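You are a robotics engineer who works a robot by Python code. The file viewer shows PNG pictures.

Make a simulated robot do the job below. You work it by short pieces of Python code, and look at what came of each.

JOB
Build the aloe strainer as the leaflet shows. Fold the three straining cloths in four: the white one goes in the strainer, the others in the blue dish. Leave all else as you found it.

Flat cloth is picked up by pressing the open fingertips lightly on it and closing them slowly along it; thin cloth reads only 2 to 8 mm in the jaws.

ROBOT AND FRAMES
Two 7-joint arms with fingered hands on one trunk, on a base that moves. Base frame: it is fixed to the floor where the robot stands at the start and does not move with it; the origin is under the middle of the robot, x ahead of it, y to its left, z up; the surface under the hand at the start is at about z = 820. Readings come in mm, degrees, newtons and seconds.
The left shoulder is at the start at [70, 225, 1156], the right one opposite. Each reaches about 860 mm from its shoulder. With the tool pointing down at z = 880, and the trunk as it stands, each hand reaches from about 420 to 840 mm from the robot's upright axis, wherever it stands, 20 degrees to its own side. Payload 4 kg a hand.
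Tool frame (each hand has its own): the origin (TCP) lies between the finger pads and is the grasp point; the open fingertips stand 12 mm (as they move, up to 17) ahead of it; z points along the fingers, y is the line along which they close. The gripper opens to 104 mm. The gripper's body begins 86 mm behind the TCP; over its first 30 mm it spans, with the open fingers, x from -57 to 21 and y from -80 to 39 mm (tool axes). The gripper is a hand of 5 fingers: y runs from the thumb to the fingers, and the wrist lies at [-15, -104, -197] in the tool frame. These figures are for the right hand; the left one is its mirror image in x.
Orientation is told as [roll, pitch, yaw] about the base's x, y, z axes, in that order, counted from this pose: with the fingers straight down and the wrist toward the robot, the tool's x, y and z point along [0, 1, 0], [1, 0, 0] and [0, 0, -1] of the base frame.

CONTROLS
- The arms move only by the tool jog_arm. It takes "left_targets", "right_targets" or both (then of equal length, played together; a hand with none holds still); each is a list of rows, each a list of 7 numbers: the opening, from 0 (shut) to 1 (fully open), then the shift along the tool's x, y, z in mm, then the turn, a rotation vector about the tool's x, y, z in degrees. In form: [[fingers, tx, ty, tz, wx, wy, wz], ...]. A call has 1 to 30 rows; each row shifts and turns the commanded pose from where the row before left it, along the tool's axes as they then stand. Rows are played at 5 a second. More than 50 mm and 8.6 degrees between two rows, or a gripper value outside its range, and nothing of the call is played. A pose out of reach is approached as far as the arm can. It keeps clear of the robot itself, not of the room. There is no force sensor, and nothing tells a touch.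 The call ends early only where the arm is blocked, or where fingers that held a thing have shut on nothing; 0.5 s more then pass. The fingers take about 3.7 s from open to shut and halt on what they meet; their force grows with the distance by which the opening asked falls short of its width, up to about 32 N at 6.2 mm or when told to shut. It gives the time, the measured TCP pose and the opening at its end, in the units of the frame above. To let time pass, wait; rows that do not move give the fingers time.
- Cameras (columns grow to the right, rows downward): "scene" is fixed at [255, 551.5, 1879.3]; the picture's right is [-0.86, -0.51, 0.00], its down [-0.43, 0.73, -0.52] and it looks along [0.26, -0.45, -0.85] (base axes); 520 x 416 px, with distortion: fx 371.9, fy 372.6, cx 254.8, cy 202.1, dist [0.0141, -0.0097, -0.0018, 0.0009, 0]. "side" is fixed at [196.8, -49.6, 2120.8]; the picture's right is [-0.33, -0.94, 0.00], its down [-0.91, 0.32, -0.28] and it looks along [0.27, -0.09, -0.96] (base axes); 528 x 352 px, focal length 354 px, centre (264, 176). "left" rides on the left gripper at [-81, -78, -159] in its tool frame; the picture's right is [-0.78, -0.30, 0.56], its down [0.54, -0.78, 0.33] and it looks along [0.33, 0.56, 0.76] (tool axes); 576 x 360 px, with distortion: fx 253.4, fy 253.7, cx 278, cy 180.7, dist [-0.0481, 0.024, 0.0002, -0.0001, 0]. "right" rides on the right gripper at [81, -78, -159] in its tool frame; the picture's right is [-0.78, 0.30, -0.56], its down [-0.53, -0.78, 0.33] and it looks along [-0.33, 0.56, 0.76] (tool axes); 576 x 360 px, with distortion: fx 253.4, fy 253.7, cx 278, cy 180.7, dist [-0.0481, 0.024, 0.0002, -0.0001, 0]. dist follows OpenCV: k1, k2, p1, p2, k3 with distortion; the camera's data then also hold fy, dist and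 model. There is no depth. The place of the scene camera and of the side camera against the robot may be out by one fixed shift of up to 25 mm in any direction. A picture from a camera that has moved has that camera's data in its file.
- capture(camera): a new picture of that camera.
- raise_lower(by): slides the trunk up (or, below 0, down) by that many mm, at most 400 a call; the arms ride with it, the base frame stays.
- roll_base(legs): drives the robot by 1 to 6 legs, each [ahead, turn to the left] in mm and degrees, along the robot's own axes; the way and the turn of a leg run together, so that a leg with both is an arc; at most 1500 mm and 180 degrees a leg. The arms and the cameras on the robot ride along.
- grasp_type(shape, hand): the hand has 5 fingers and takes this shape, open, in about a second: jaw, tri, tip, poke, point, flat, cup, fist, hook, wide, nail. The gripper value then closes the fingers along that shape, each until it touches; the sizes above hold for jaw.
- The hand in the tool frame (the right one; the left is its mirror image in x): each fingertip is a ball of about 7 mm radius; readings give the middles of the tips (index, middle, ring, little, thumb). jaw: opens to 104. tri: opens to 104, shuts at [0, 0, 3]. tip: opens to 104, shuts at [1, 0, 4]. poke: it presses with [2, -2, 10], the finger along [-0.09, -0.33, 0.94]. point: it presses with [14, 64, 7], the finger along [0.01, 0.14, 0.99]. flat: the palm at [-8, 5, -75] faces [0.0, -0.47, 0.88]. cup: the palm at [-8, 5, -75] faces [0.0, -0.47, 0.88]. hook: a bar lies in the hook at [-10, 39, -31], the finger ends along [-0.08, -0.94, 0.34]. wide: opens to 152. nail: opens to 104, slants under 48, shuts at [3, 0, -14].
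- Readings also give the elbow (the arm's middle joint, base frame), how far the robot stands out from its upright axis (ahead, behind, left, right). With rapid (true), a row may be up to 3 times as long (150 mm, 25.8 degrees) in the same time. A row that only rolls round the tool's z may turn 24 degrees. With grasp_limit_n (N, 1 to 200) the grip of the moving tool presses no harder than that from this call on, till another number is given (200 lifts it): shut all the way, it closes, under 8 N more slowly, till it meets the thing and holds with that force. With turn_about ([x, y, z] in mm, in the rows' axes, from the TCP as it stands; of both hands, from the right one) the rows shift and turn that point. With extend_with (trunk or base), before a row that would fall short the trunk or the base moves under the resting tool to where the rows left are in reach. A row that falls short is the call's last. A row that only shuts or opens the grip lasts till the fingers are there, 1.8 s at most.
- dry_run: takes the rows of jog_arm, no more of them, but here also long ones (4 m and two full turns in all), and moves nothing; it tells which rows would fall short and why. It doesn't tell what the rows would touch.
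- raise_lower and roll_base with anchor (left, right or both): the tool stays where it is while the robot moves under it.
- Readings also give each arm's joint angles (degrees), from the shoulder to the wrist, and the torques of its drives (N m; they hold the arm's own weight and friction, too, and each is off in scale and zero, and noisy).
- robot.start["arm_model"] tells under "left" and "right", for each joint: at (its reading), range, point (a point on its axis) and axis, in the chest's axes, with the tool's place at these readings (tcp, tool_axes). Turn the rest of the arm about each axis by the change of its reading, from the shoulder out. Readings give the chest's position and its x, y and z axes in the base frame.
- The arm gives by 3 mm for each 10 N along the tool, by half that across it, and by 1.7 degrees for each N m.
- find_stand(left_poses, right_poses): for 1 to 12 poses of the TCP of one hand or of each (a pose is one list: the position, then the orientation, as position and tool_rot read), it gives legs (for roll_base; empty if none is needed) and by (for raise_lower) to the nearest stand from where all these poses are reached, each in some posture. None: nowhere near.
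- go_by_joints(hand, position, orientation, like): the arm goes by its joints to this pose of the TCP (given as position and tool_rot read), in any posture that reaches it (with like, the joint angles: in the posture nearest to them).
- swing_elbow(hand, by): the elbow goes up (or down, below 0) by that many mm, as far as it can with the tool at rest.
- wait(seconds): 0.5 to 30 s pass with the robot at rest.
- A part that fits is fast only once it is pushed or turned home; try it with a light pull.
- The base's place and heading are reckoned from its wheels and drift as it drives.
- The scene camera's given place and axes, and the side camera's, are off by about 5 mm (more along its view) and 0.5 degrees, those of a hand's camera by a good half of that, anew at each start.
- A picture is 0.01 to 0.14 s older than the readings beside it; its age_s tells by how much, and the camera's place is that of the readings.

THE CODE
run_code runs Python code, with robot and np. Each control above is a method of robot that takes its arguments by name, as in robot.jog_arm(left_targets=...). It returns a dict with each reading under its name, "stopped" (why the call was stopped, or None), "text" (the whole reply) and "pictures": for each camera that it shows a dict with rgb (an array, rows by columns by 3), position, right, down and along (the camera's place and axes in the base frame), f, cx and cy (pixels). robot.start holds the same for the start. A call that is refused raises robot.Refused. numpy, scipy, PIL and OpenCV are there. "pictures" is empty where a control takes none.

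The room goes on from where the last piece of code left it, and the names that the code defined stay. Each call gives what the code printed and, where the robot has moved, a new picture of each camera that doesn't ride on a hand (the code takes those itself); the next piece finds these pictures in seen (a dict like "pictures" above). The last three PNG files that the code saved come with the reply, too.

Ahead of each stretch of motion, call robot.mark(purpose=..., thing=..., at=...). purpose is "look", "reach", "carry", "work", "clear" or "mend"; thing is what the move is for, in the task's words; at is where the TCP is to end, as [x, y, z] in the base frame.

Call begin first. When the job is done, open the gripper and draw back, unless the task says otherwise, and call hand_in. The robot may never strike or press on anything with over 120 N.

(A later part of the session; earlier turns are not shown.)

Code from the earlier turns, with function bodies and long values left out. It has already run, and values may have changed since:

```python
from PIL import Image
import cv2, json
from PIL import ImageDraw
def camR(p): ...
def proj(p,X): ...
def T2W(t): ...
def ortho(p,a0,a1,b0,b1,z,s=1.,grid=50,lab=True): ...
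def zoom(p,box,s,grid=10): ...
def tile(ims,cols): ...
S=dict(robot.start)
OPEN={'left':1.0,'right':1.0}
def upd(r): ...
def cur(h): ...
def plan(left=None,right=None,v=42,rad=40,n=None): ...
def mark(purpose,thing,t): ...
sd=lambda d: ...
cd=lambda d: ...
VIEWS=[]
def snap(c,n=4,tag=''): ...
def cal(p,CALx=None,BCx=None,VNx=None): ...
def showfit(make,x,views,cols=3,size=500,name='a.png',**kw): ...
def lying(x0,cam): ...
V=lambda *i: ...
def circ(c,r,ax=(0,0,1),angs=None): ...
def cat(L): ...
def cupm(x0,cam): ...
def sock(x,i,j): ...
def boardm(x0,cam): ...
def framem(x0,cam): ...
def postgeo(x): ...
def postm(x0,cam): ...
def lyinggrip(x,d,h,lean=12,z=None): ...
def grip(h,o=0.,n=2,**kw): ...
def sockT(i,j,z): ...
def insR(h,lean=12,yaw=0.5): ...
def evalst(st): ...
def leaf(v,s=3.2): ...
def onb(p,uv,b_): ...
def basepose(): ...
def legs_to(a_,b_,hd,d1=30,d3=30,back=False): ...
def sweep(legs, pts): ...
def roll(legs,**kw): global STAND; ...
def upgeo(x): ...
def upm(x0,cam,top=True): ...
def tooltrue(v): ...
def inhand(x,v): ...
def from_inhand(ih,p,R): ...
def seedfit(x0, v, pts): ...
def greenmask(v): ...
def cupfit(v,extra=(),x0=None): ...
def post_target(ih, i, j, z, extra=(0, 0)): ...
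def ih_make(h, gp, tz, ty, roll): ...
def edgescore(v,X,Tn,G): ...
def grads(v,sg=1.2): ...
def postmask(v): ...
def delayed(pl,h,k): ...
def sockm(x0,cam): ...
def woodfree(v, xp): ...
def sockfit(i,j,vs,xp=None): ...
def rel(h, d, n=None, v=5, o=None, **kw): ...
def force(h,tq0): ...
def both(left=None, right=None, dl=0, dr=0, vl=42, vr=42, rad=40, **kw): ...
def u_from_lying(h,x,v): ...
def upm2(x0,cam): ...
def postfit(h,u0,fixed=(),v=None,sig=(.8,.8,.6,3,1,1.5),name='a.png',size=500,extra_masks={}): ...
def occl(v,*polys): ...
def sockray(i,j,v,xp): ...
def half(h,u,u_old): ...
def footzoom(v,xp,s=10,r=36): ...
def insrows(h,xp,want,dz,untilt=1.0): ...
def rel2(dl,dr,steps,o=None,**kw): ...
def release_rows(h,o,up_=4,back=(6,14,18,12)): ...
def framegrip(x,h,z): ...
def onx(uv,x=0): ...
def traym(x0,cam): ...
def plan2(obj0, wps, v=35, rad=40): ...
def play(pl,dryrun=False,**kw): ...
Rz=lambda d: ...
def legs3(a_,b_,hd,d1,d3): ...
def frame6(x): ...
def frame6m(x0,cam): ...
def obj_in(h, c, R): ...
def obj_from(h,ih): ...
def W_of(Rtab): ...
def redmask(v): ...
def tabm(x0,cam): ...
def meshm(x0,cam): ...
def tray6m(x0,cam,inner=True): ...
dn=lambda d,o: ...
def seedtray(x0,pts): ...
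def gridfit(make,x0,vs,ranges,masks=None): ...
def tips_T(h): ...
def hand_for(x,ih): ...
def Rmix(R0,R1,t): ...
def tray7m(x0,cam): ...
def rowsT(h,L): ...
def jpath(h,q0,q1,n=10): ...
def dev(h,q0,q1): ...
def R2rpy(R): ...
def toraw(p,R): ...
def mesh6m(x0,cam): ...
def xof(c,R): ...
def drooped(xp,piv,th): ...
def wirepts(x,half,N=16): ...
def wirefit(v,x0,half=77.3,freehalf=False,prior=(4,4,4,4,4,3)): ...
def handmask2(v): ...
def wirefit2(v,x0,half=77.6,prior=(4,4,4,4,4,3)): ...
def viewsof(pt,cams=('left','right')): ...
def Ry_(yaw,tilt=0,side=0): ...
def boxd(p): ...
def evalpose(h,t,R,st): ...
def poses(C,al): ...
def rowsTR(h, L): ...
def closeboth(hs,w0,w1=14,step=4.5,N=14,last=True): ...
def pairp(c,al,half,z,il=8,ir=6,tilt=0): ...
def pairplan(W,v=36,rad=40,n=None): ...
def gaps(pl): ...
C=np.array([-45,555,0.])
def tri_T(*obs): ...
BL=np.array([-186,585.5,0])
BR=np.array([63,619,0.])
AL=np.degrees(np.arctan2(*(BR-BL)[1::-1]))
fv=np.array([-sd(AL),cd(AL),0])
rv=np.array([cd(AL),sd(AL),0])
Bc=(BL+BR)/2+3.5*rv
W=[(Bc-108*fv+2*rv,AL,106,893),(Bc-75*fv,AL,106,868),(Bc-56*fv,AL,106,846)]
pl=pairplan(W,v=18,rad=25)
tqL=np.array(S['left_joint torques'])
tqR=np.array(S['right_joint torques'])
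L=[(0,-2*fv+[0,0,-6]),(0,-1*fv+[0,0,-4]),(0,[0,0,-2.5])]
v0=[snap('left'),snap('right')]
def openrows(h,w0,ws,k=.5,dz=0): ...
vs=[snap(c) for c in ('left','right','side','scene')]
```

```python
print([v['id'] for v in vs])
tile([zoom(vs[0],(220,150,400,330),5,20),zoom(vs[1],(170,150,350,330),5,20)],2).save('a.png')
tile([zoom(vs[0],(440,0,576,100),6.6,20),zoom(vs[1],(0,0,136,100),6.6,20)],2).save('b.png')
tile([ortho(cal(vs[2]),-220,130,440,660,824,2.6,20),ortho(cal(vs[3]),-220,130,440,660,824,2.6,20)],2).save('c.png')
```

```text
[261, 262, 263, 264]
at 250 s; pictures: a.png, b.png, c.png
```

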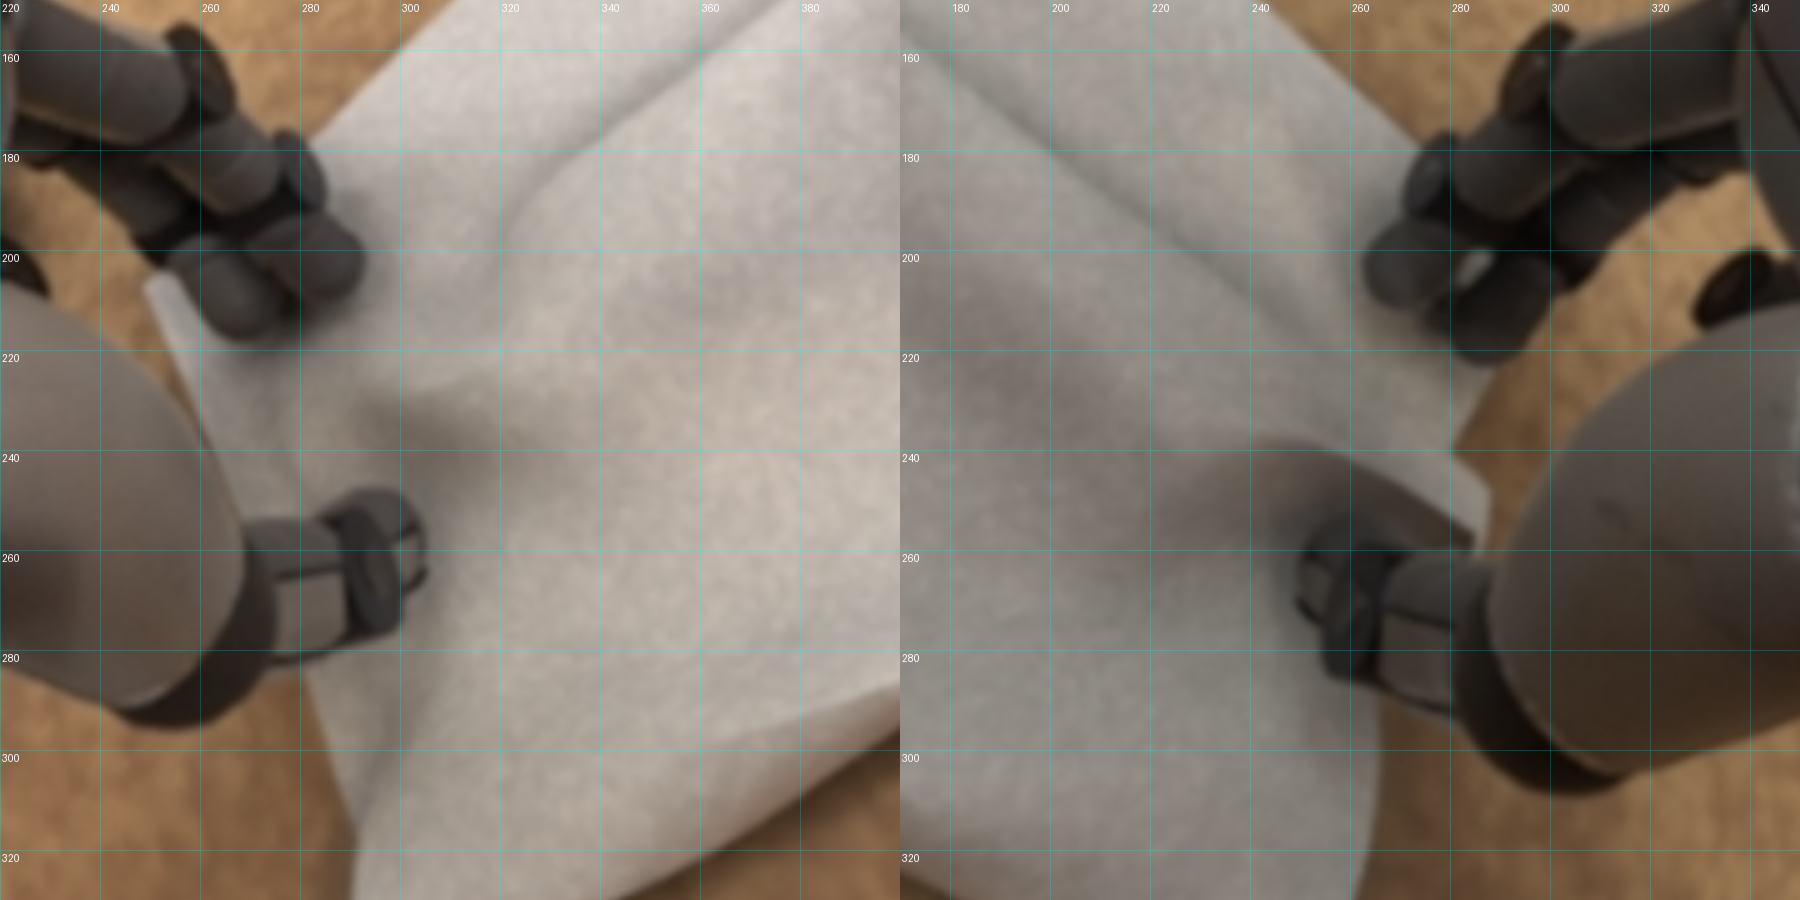

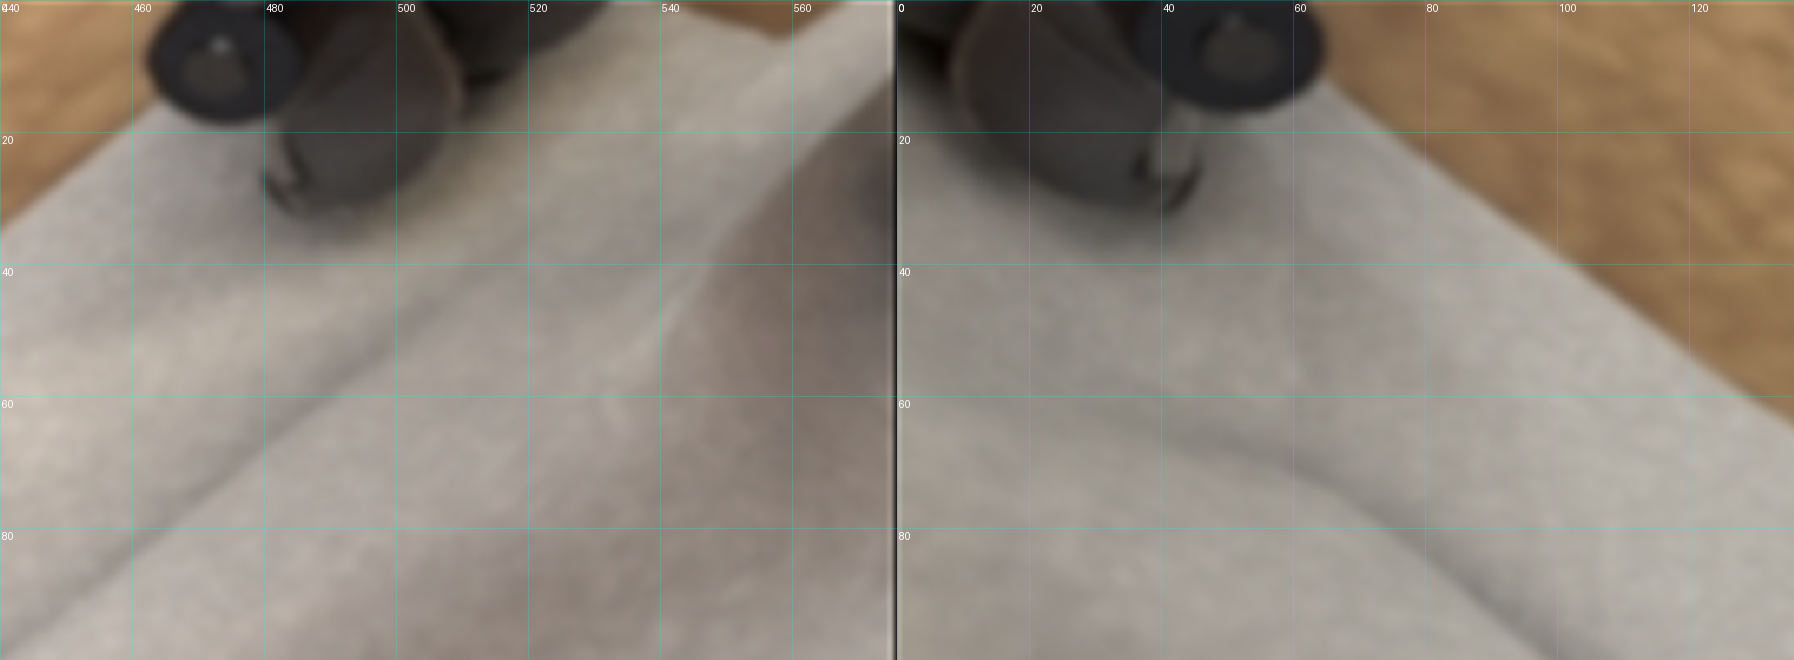

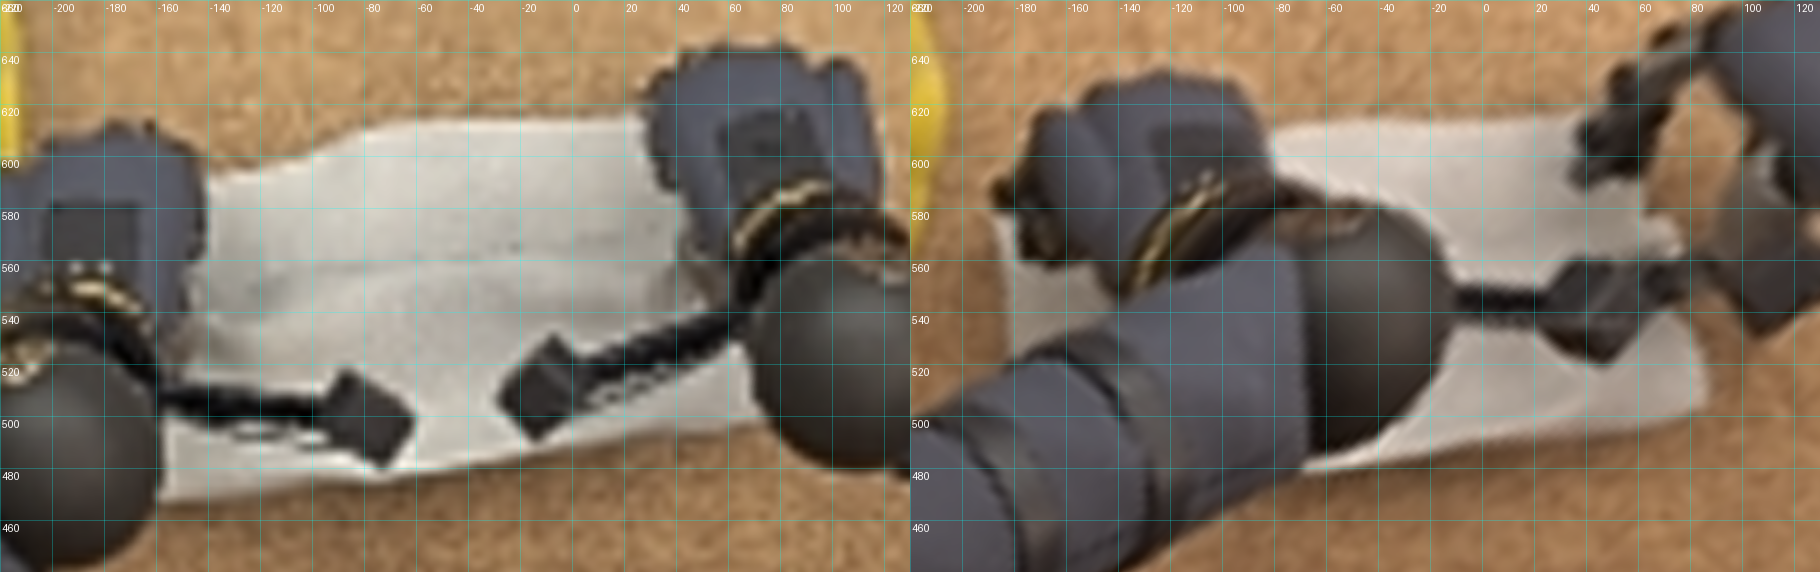

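```python
def orthoarr(q,a0,a1,b0,b1,z,s):
    W=int((a1-a0)*s);H=int((b1-b0)*s)
    aa,bb=np.meshgrid(a0+(np.arange(W)+.5)/s,b1-(np.arange(H)+.5)/s)
    X=T2W(np.stack([aa,bb,np.full_like(aa,z)],-1)); uv=proj(q,X).astype(np.float32); c=(X-q['position'])@camR(q).T
    h_,w_=q['rgb'].shape[:2]
    ok=(c[...,2]>0)&(np.hypot(c[...,0],c[...,1])<1.6*c[...,2])&(uv[...,0]>1)&(uv[...,0]<w_-2)&(uv[...,1]>1)&(uv[...,1]<h_-2)
    g=np.log(q['rgb'].astype(np.float32).mean(2)+10)
    return cv2.remap(g,uv[...,0],uv[...,1],cv2.INTER_CUBIC),ok
def heightmap(vs,box,z0=816,z1=866,dz=1.,s=1.5,hp=3,win=4):
    qs=[cal(v) for v in vs]; zs=np.arange(z0,z1,dz); Cc=[]
    G=lambda a,k:cv2.GaussianBlur(a,(0,0),k*s)
    for z in zs:
        O=[orthoarr(q,*box,z,s) for q in qs]; F=[np.clip(G(o,.5)-G(o,hp),-.05,.05)*k for o,k in O]; tot=0;n=0
        for i in range(len(F)):
            for j in range(i):
                m=(O[i][1]&O[j][1]); c=G(F[i]*F[j],win)/np.sqrt(G(F[i]**2,win)*G(F[j]**2,win)+1e-12); tot=tot+c*m; n=n+m
        Cc.append(tot/np.maximum(n,1))
    Cc=np.array(Cc); return zs[Cc.argmax(0)],Cc.max(0)
import matplotlib
from matplotlib import cm
def showh(Hh,Cn,box,s=1.5,k=3,z0=818,z1=860,thr=.5,grid=20):
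    rgb=(matplotlib.colormaps['turbo'](np.clip((Hh-z0)/(z1-z0),0,1))[...,:3]*255).astype(np.uint8); rgb[Cn<thr]=0
    im=Image.fromarray(rgb).resize((int(rgb.shape[1]*k),int(rgb.shape[0]*k)),0); d=ImageDraw.Draw(im,'RGBA'); a0,a1,b0,b1=box; s=s*k
    for a in range(int(np.ceil(a0/grid)*grid),int(a1)+1,grid): d.line([((a-a0)*s,0),((a-a0)*s,im.height)],fill=(255,255,255,70)); d.text(((a-a0)*s+2,2),str(a),fill=(255,255,255,255))
    for b in range(int(np.ceil(b0/grid)*grid),int(b1)+1,grid): d.line([(0,(b1-b)*s),(im.width,(b1-b)*s)],fill=(255,255,255,70)); d.text((2,(b1-b)*s+2),str(b),fill=(255,255,255,255))
    return im
box=(-190,90,450,640)
Hh,Cn=heightmap(V(261,262),box)
showh(Hh,Cn,box).save('a.png')
for a in (-100,-60,-20,20):
    i=int((a-box[0])*1.5); print(a,[(b,int(Hh[int((box[3]-b)*1.5),i]-820)) for b in range(475,625,6) if Cn[int((box[3]-b)*1.5),i]>.5])
```

```text
Traceback (most recent call last):
  File "code139", line 19, in <module>
    import matplotlib
ModuleNotFoundError: No module named 'matplotlib'
at 250 s; pictures: none, as the robot has not moved
```

```python
def showh(Hh,Cn,box,s=1.5,k=3,z0=818,z1=860,thr=.5,grid=20):
    rgb=cv2.applyColorMap((np.clip((Hh-z0)/(z1-z0),0,1)*255).astype(np.uint8),cv2.COLORMAP_TURBO)[...,::-1].copy(); rgb[Cn<thr]=0
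    im=Image.fromarray(rgb).resize((int(rgb.shape[1]*k),int(rgb.shape[0]*k)),0); d=ImageDraw.Draw(im,'RGBA'); a0,a1,b0,b1=box; s=s*k
    for a in range(int(np.ceil(a0/grid)*grid),int(a1)+1,grid): d.line([((a-a0)*s,0),((a-a0)*s,im.height)],fill=(255,255,255,70)); d.text(((a-a0)*s+2,2),str(a),fill=(255,255,255,255))
    for b in range(int(np.ceil(b0/grid)*grid),int(b1)+1,grid): d.line([(0,(b1-b)*s),(im.width,(b1-b)*s)],fill=(255,255,255,70)); d.text((2,(b1-b)*s+2),str(b),fill=(255,255,255,255))
    return im
box=(-190,90,450,640)
Hh,Cn=heightmap(V(261,262),box)
H2,C2=heightmap(V(255,256),box)
tile([showh(Hh,Cn,box,k=2.2),showh(H2,C2,box,k=2.2)],2).save('a.png')
for HH,CC in ((Hh,Cn),(H2,C2)):
  for a in (-100,-60,-20,20):
    i=int((a-box[0])*1.5); print(a,[(b,int(HH[int((box[3]-b)*1.5),i]-820)) for b in range(475,625,6) if CC[int((box[3]-b)*1.5),i]>.5])
```

```text
-100 [(535, 19), (541, 18), (547, 16), (553, 14), (559, 7), (565, 5), (571, 5), (577, 4), (583, 13), (589, 2), (595, 1), (601, 0), (607, 0), (613, 0), (619, 0)]
-60 [(493, 38), (499, 4), (505, 3), (511, 4), (517, 4), (523, 6), (529, 8), (535, 44), (541, 13), (547, 16), (553, 17), (559, 15), (565, 12), (571, 2), (577, 2), (583, 2), (589, 2), (595, 3), (601, 3), (607, 4), (613, 3), (619, 2)]
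-20 [(475, -1), (481, -4), (487, 5), (493, 10), (499, 8), (505, 5), (511, 5), (517, 5), (523, 4), (529, 5), (535, 7), (541, 13), (547, 14), (553, 16), (559, 16), (565, 12), (571, 3), (577, 1), (583, 1), (589, 2), (595, 3), (601, 10), (607, 4), (613, 3), (619, 1)]
20 [(535, 45), (541, 40), (547, 16), (553, 15), (559, 15), (565, 11), (571, 5), (577, 1), (583, 1), (589, 0), (595, 18), (601, 15), (607, 9), (613, 3), (619, 0)]
-100 [(505, -4), (511, 13), (517, 12), (523, 15), (529, 22), (535, 18), (541, 13), (547, 3), (553, 2), (559, 4), (565, 5), (571, 5), (577, 4), (583, 3), (589, 2), (595, 0), (601, -1), (607, -1), (613, 0), (619, 0)]
-60 [(475, 0), (481, 0), (487, 13), (493, 6), (499, 4), (505, 4), (511, 6), (517, 10), (523, 23), (529, 45), (535, 37), (541, 16), (547, 8), (553, 4), (559, 3), (565, 2), (571, 2), (577, 2), (583, 2), (589, 26), (595, 18), (601, 14), (607, 5), (613, 4), (619, 1)]
-20 [(475, 0), (481, 0), (487, 14), (493, 14), (499, 9), (505, 7), (511, 6), (517, 9), (523, 45), (529, 45), (535, 41), (541, 35), (547, 27), (553, 17), (559, 6), (565, 2), (571, 2), (577, 1), (583, 1), (589, 2), (595, 2), (601, 11), (607, 7), (613, 4), (619, 1)]
20 [(517, 30), (523, 2), (529, 2), (535, 2), (541, -4), (547, 24), (553, 24), (559, 24), (565, 17), (571, 3), (577, 0), (583, 34), (589, 0), (595, 19), (601, 16), (607, 11), (613, 6), (619, 2)]
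at 250 s; pictures: a.png
```

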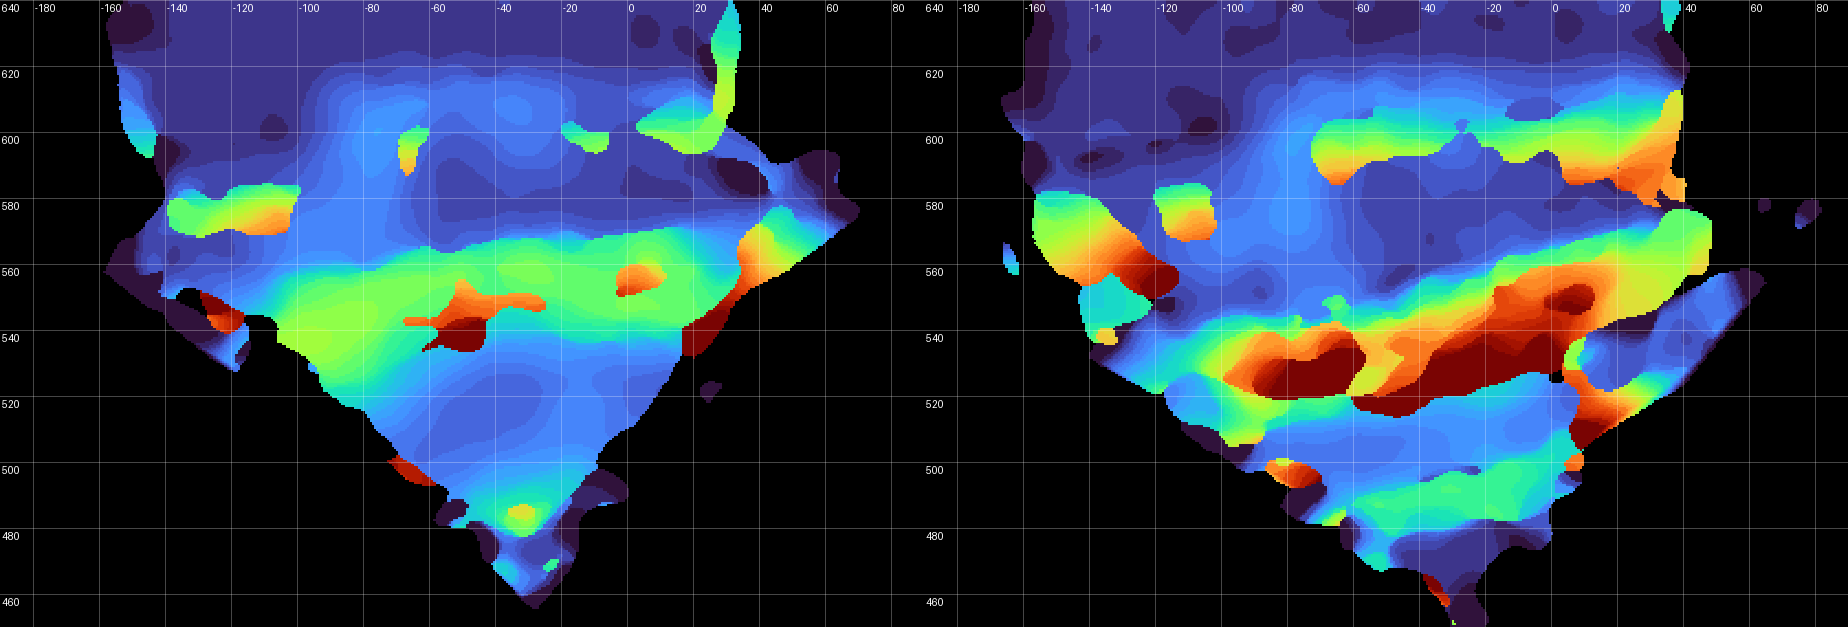

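```python
mark('mend','white straining cloth',cur('right')[0]+[-10,15,35])
rows=[[26/104,0,-2,-2.5,0,0,0],[20/104,0,-3,0,0,0,0],[14/104,0,-3,0,0,0,0],[0,0,-3,0,0,0,0],[0,0,0,0,0,0,0]]
upd(robot.jog_arm(right_targets=rows)); OPEN['right']=0
print(S['right_width'],S['right_fingertips'],cur('right')[0])
v0=snap('right')
LR=[(0,[0,0,8]),(0,-3*rv+3*fv+[0,0,12]),(0,-4*rv+4*fv+[0,0,12]),(0,-3*rv+3*fv+[0,0,8])]
ol=OPEN['left']
LL=[(ol,[0,0,0]),(ol,-3*rv+1*fv),(ol,-4*rv+2*fv),(ol,-3*rv+1*fv)]
upd(robot.jog_arm(left_targets=rowsT('left',LL),right_targets=rowsT('right',LR)))
for h in('left','right'): print(h,cur(h)[0],S[h+'_width'],[S[h+'_fingertips'][k] for k in(0,1,4)])
vs=[snap(c) for c in ('left','right','side','scene')]; print([v['id'] for v in vs])
tile([zoom(v,(0,0,576,360),1.6,0) for v in vs[:2]],2).save('a.png')
tile([ortho(cal(v),-220,130,420,660,824,2.6,20) for v in vs],2).save('b.png')
```

```text
0.4 [[8.0, 8.9, 4.1], [-9.0, 3.9, 4.7], [-25.1, -6.8, -56.2], [-36.7, -8.3, -62.4], [0.9, -11.1, 3.1]] [ 53.8 561.6 836.1]
left [-165.2  546.6  833.6] 29.2 [[-8.5, 22.0, 3.7], [8.4, 21.3, 4.3], [-0.7, -22.1, 3.2]]
right [ 42.7 569.6 876. ] 0.0 [[8.6, 0.6, 2.6], [-9.1, 0.9, 6.2], [-0.9, -11.0, 3.9]]
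[266, 267, 268, 269]
at 253 s; pictures: scene, side, a.png, b.png
```

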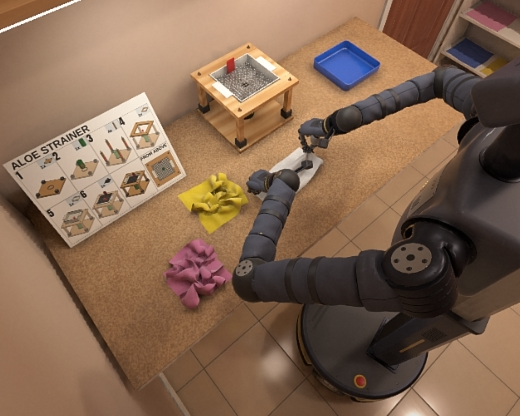

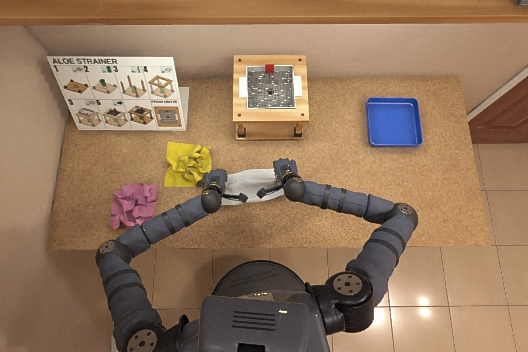

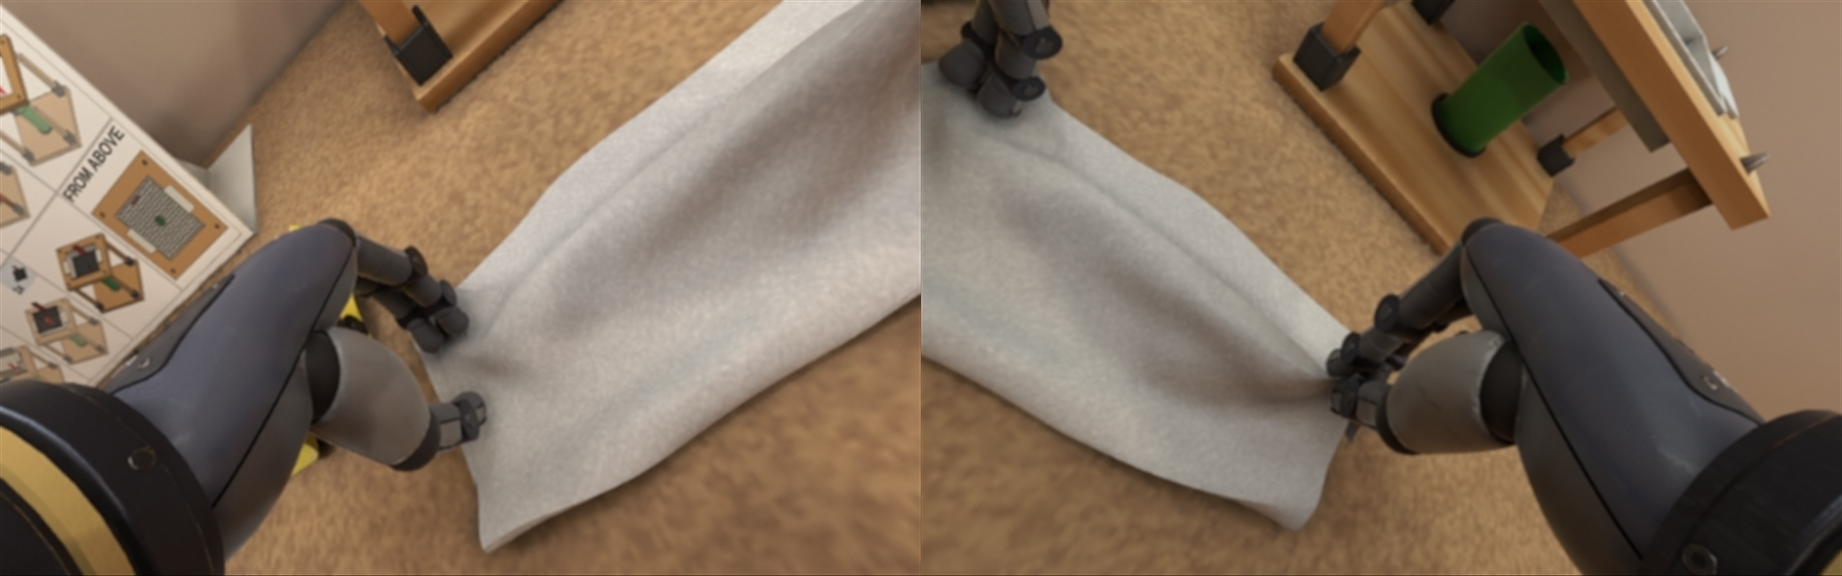

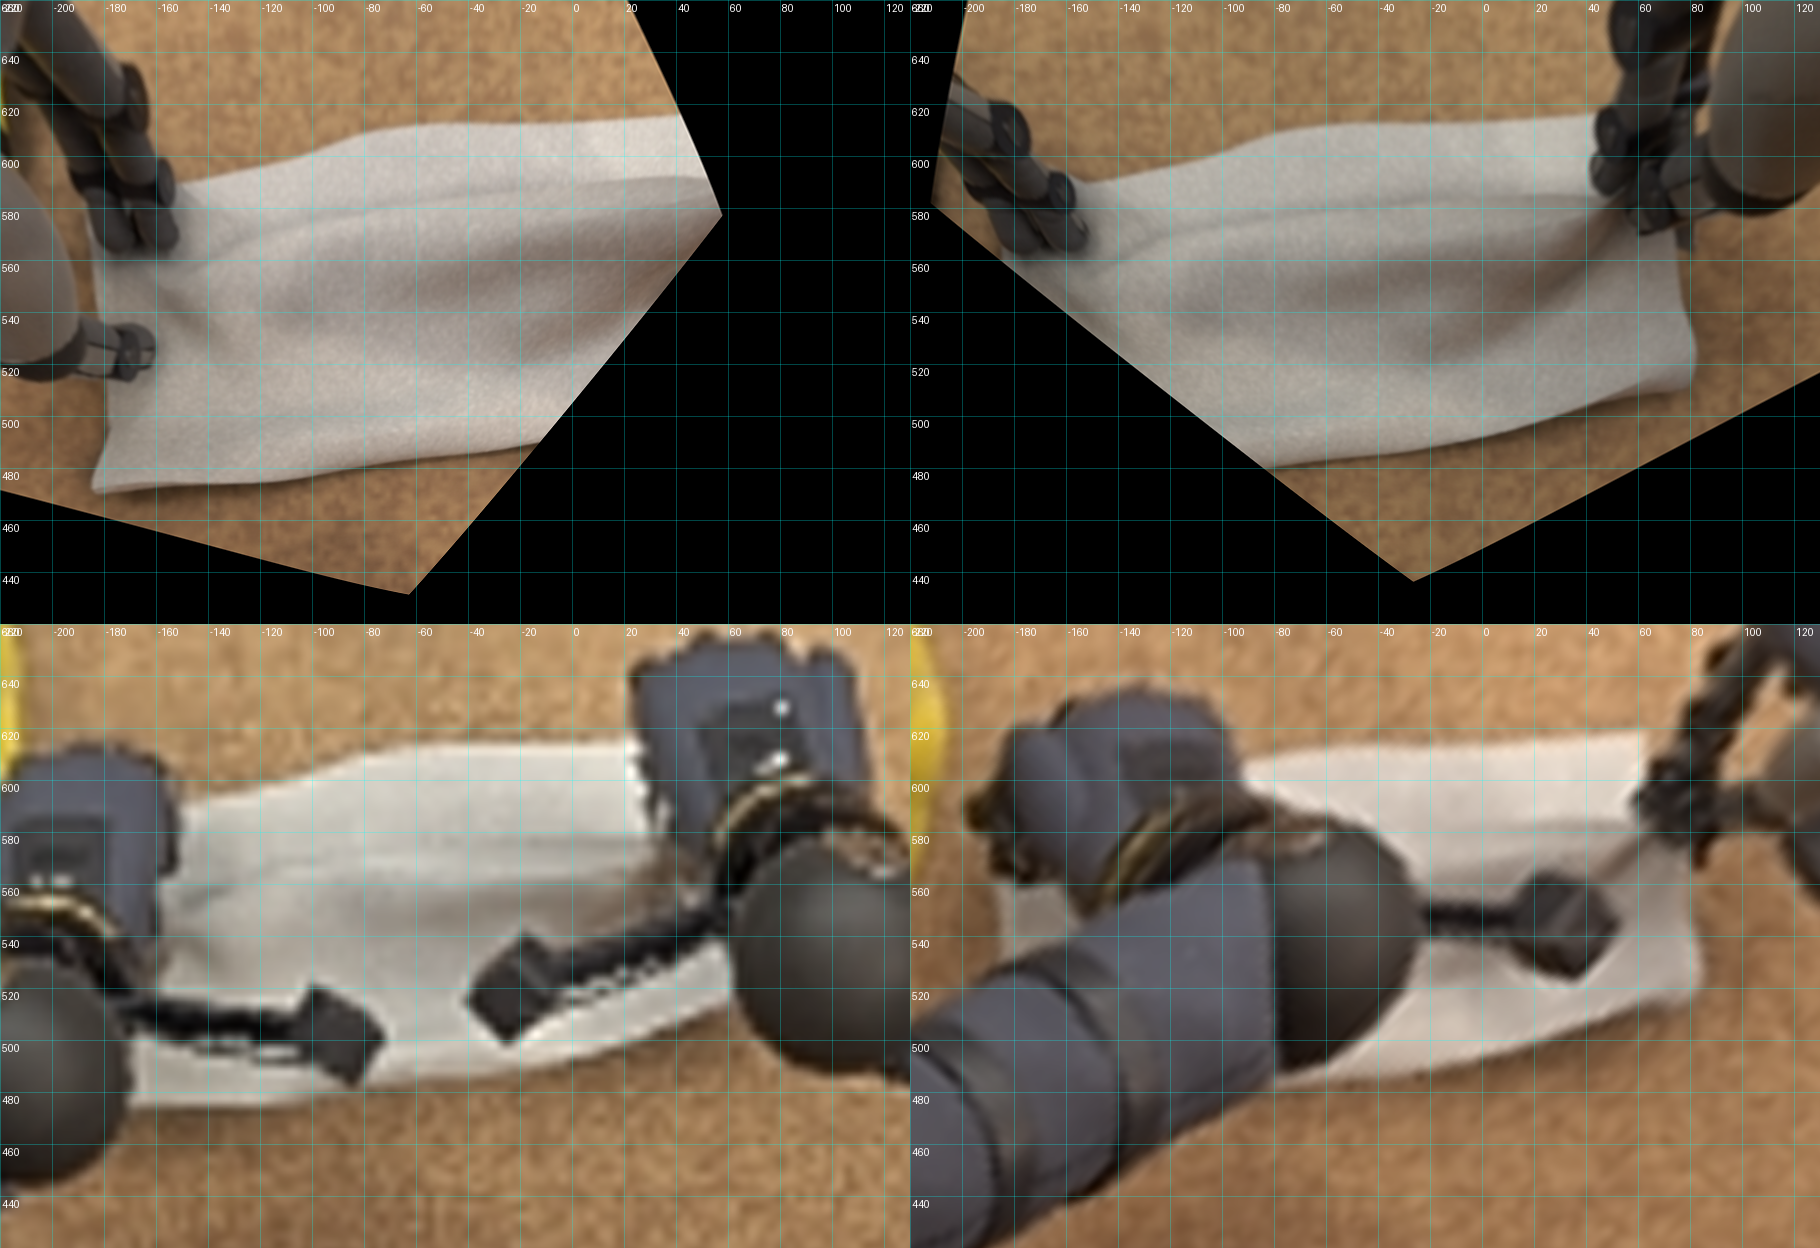

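```python
Hh,Cn=heightmap(V(266,267),box,z1=880)
showh(Hh,Cn,box,k=2.2,z1=870).save('a.png')
for a in (-130,-100,-60,-20,20):
    i=int((a-box[0])*1.5); print(a,[(b,int(Hh[int((box[3]-b)*1.5),i]-820)) for b in range(500,615,5) if Cn[int((box[3]-b)*1.5),i]>.5])
tile([zoom(VIEWS[267],(200,170,330,300),6,20),zoom(VIEWS[267],(0,30,130,160),6,20),zoom(VIEWS[265],(200,170,330,300),6,20)],3).save('b.png')
```

```text
-130 [(535, 43), (540, 20), (545, 21), (550, 20), (555, 18), (560, 7), (565, 4), (570, 3), (575, 3), (580, 2), (585, 3), (590, 3), (595, 3), (600, 2), (605, 1), (610, 1)]
-100 [(510, 3), (515, 4), (520, 5), (525, 7), (530, 9), (535, 12), (540, 16), (545, 20), (550, 22), (555, 23), (560, 22), (565, 20), (570, 18), (575, 15), (580, 19), (585, 14), (590, 3), (595, 3), (600, 3), (605, 2), (610, 1)]
-60 [(500, 13), (505, 8), (510, 6), (515, 5), (520, 6), (525, 8), (530, 10), (535, 13), (540, 18), (545, 21), (550, 29), (555, 30), (560, 31), (565, 29), (570, 25), (575, 23), (580, 19), (585, 16), (595, 3), (600, 3), (605, 3), (610, 4)]
-20 [(500, 12), (505, 12), (510, 11), (515, 10), (520, 11), (525, 14), (530, 19), (535, 24), (540, 44), (545, 37), (550, 43), (555, 40), (560, 36), (565, 31), (570, 29), (575, 24), (580, 21), (600, 3), (605, 3), (610, 3)]
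20 [(535, 3), (540, -3), (555, 43), (570, 32), (575, 32), (580, 30), (595, 15), (600, 3), (605, 3), (610, 3)]
at 253 s; pictures: a.png
```

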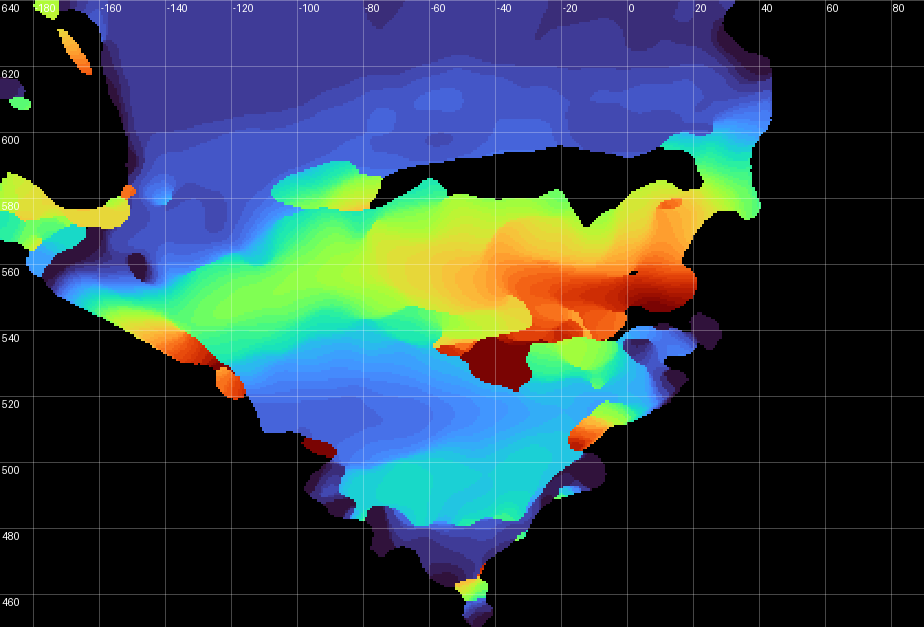

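```python
p,R=cur('right')
tgt=p+16*fv-6*rv+[0,0,16]
pl=plan(right=[(tgt,Ry_(100,42),0)],n=8)
if play(pl,True):
    mark('mend','white straining cloth',tgt)
    play(pl)
    print(S['right_width'],S['right_fingertips'])
    vs=[snap(c) for c in ('left','right','side','scene')]; print([v['id'] for v in vs])
    tile([zoom(v,(0,0,576,360),1.6,0) for v in vs[:2]],2).save('a.png')
    tile([ortho(cal(v),-220,130,420,660,824,2.6,20) for v in vs],2).save('b.png')
```

```text
8 every row is in reach
right track: max err 0.0 min margin 24 q end [ 14  45 -60 115 -48 -63  94] elbow end [ 375.  286. 1029.] min elbow z 1029
right at [ 34.8 584.8 892.1] off [0.2 0.2 0.1] ang 0.6 w 0.0 q [25, 49, -74, 115, -45, -69, 100] elb [381.0, 314.0, 1057.0]
0.0 [[8.6, 0.6, 2.6], [-8.8, -0.1, 3.8], [-24.6, -4.2, -65.9], [-36.7, -5.7, -70.1], [-0.9, -11.0, 3.9]]
[270, 271, 272, 273]
at 256 s; pictures: scene, side, a.png, b.png
```

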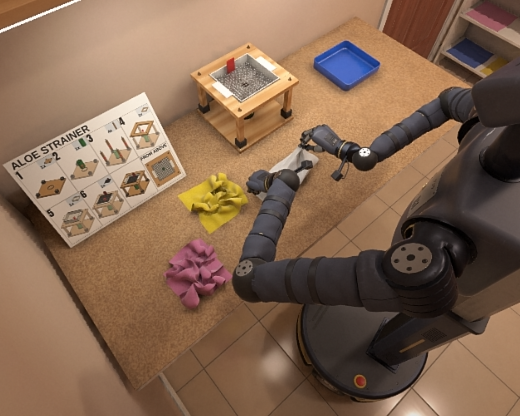

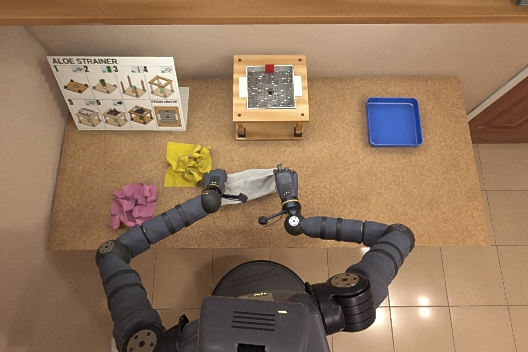

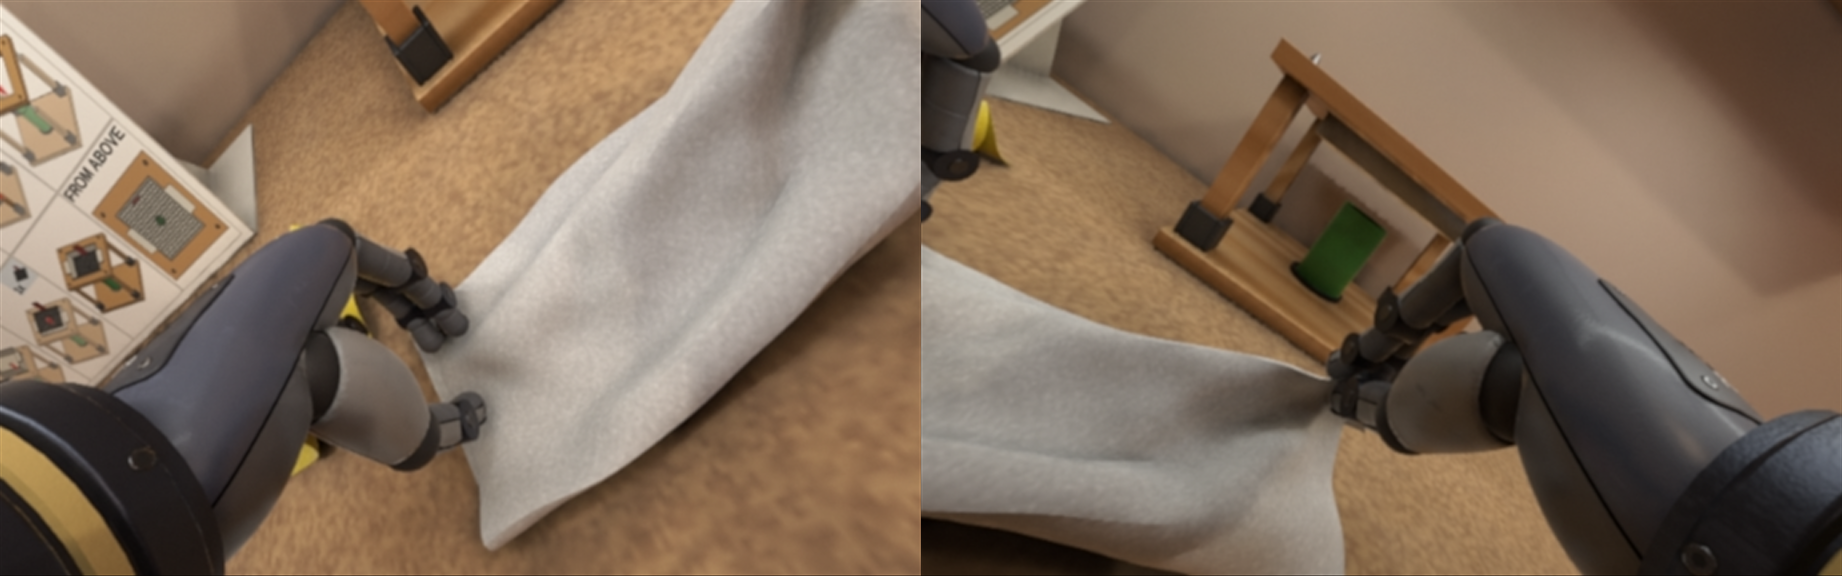

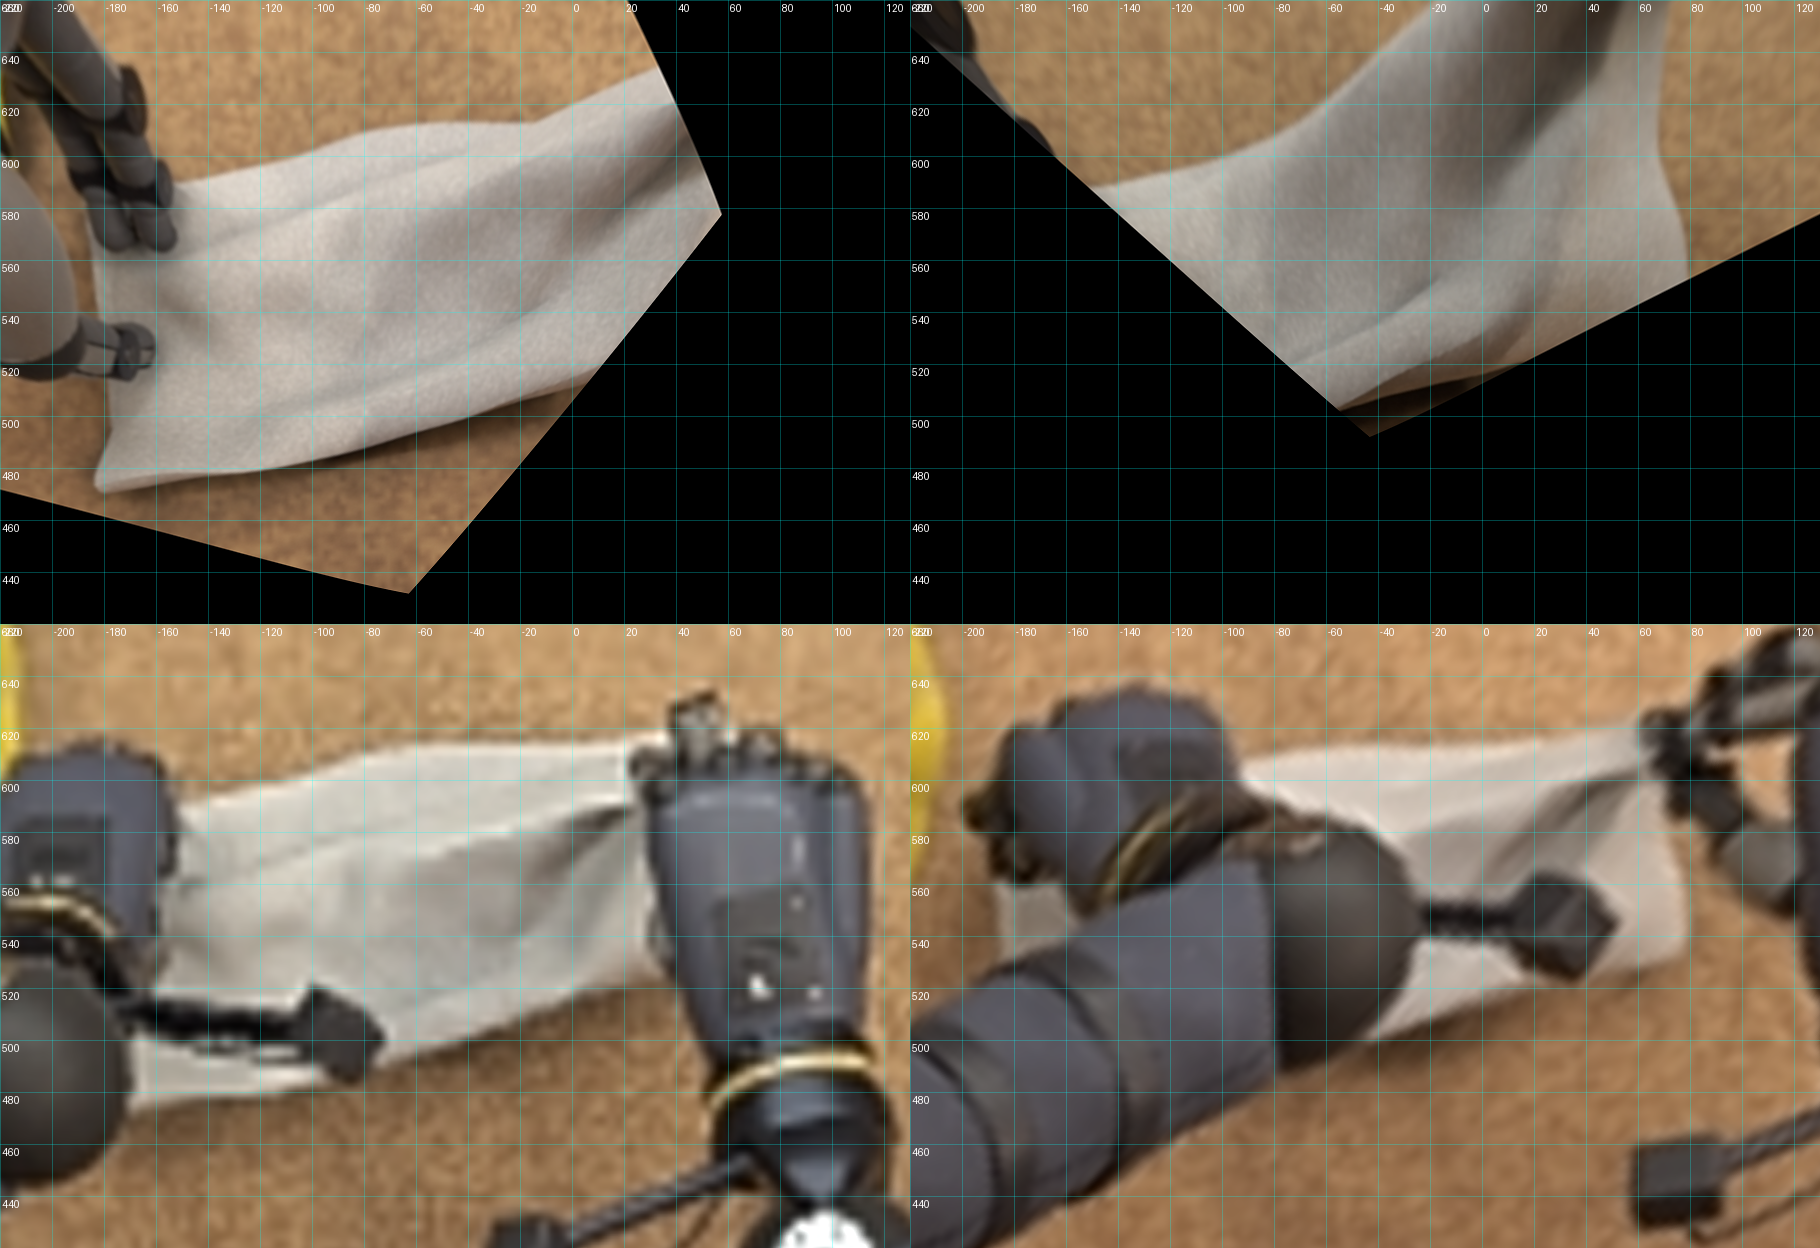

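```python
def enh(im,lo=None,hi=None):
    a=np.array(im).astype(np.float32); g=a.mean(2); m=g>np.percentile(g,40)
    lo=np.percentile(g[m],3)-15 if lo is None else lo; hi=np.percentile(g[m],99.5) if hi is None else hi
    return Image.fromarray(np.clip((a-lo)/(hi-lo)*255,0,255).astype(np.uint8))
def cap_avg(c,n=12): return snap(c,n)
vL=snap('left',16); vR=snap('right',16); vS=snap('scene',16); vD=snap('side',16)
tile([enh(zoom(vL,(240,60,480,330),3.6,20)),enh(zoom(vR,(120,150,360,360),3.6,20))],2).save('a.png')
tile([enh(zoom(vS,(265,125,335,185),12,10)),enh(zoom(vD,(215,155,300,215),10,10))],2).save('b.png')
```

```text
at 262 s; pictures: a.png, b.png
```

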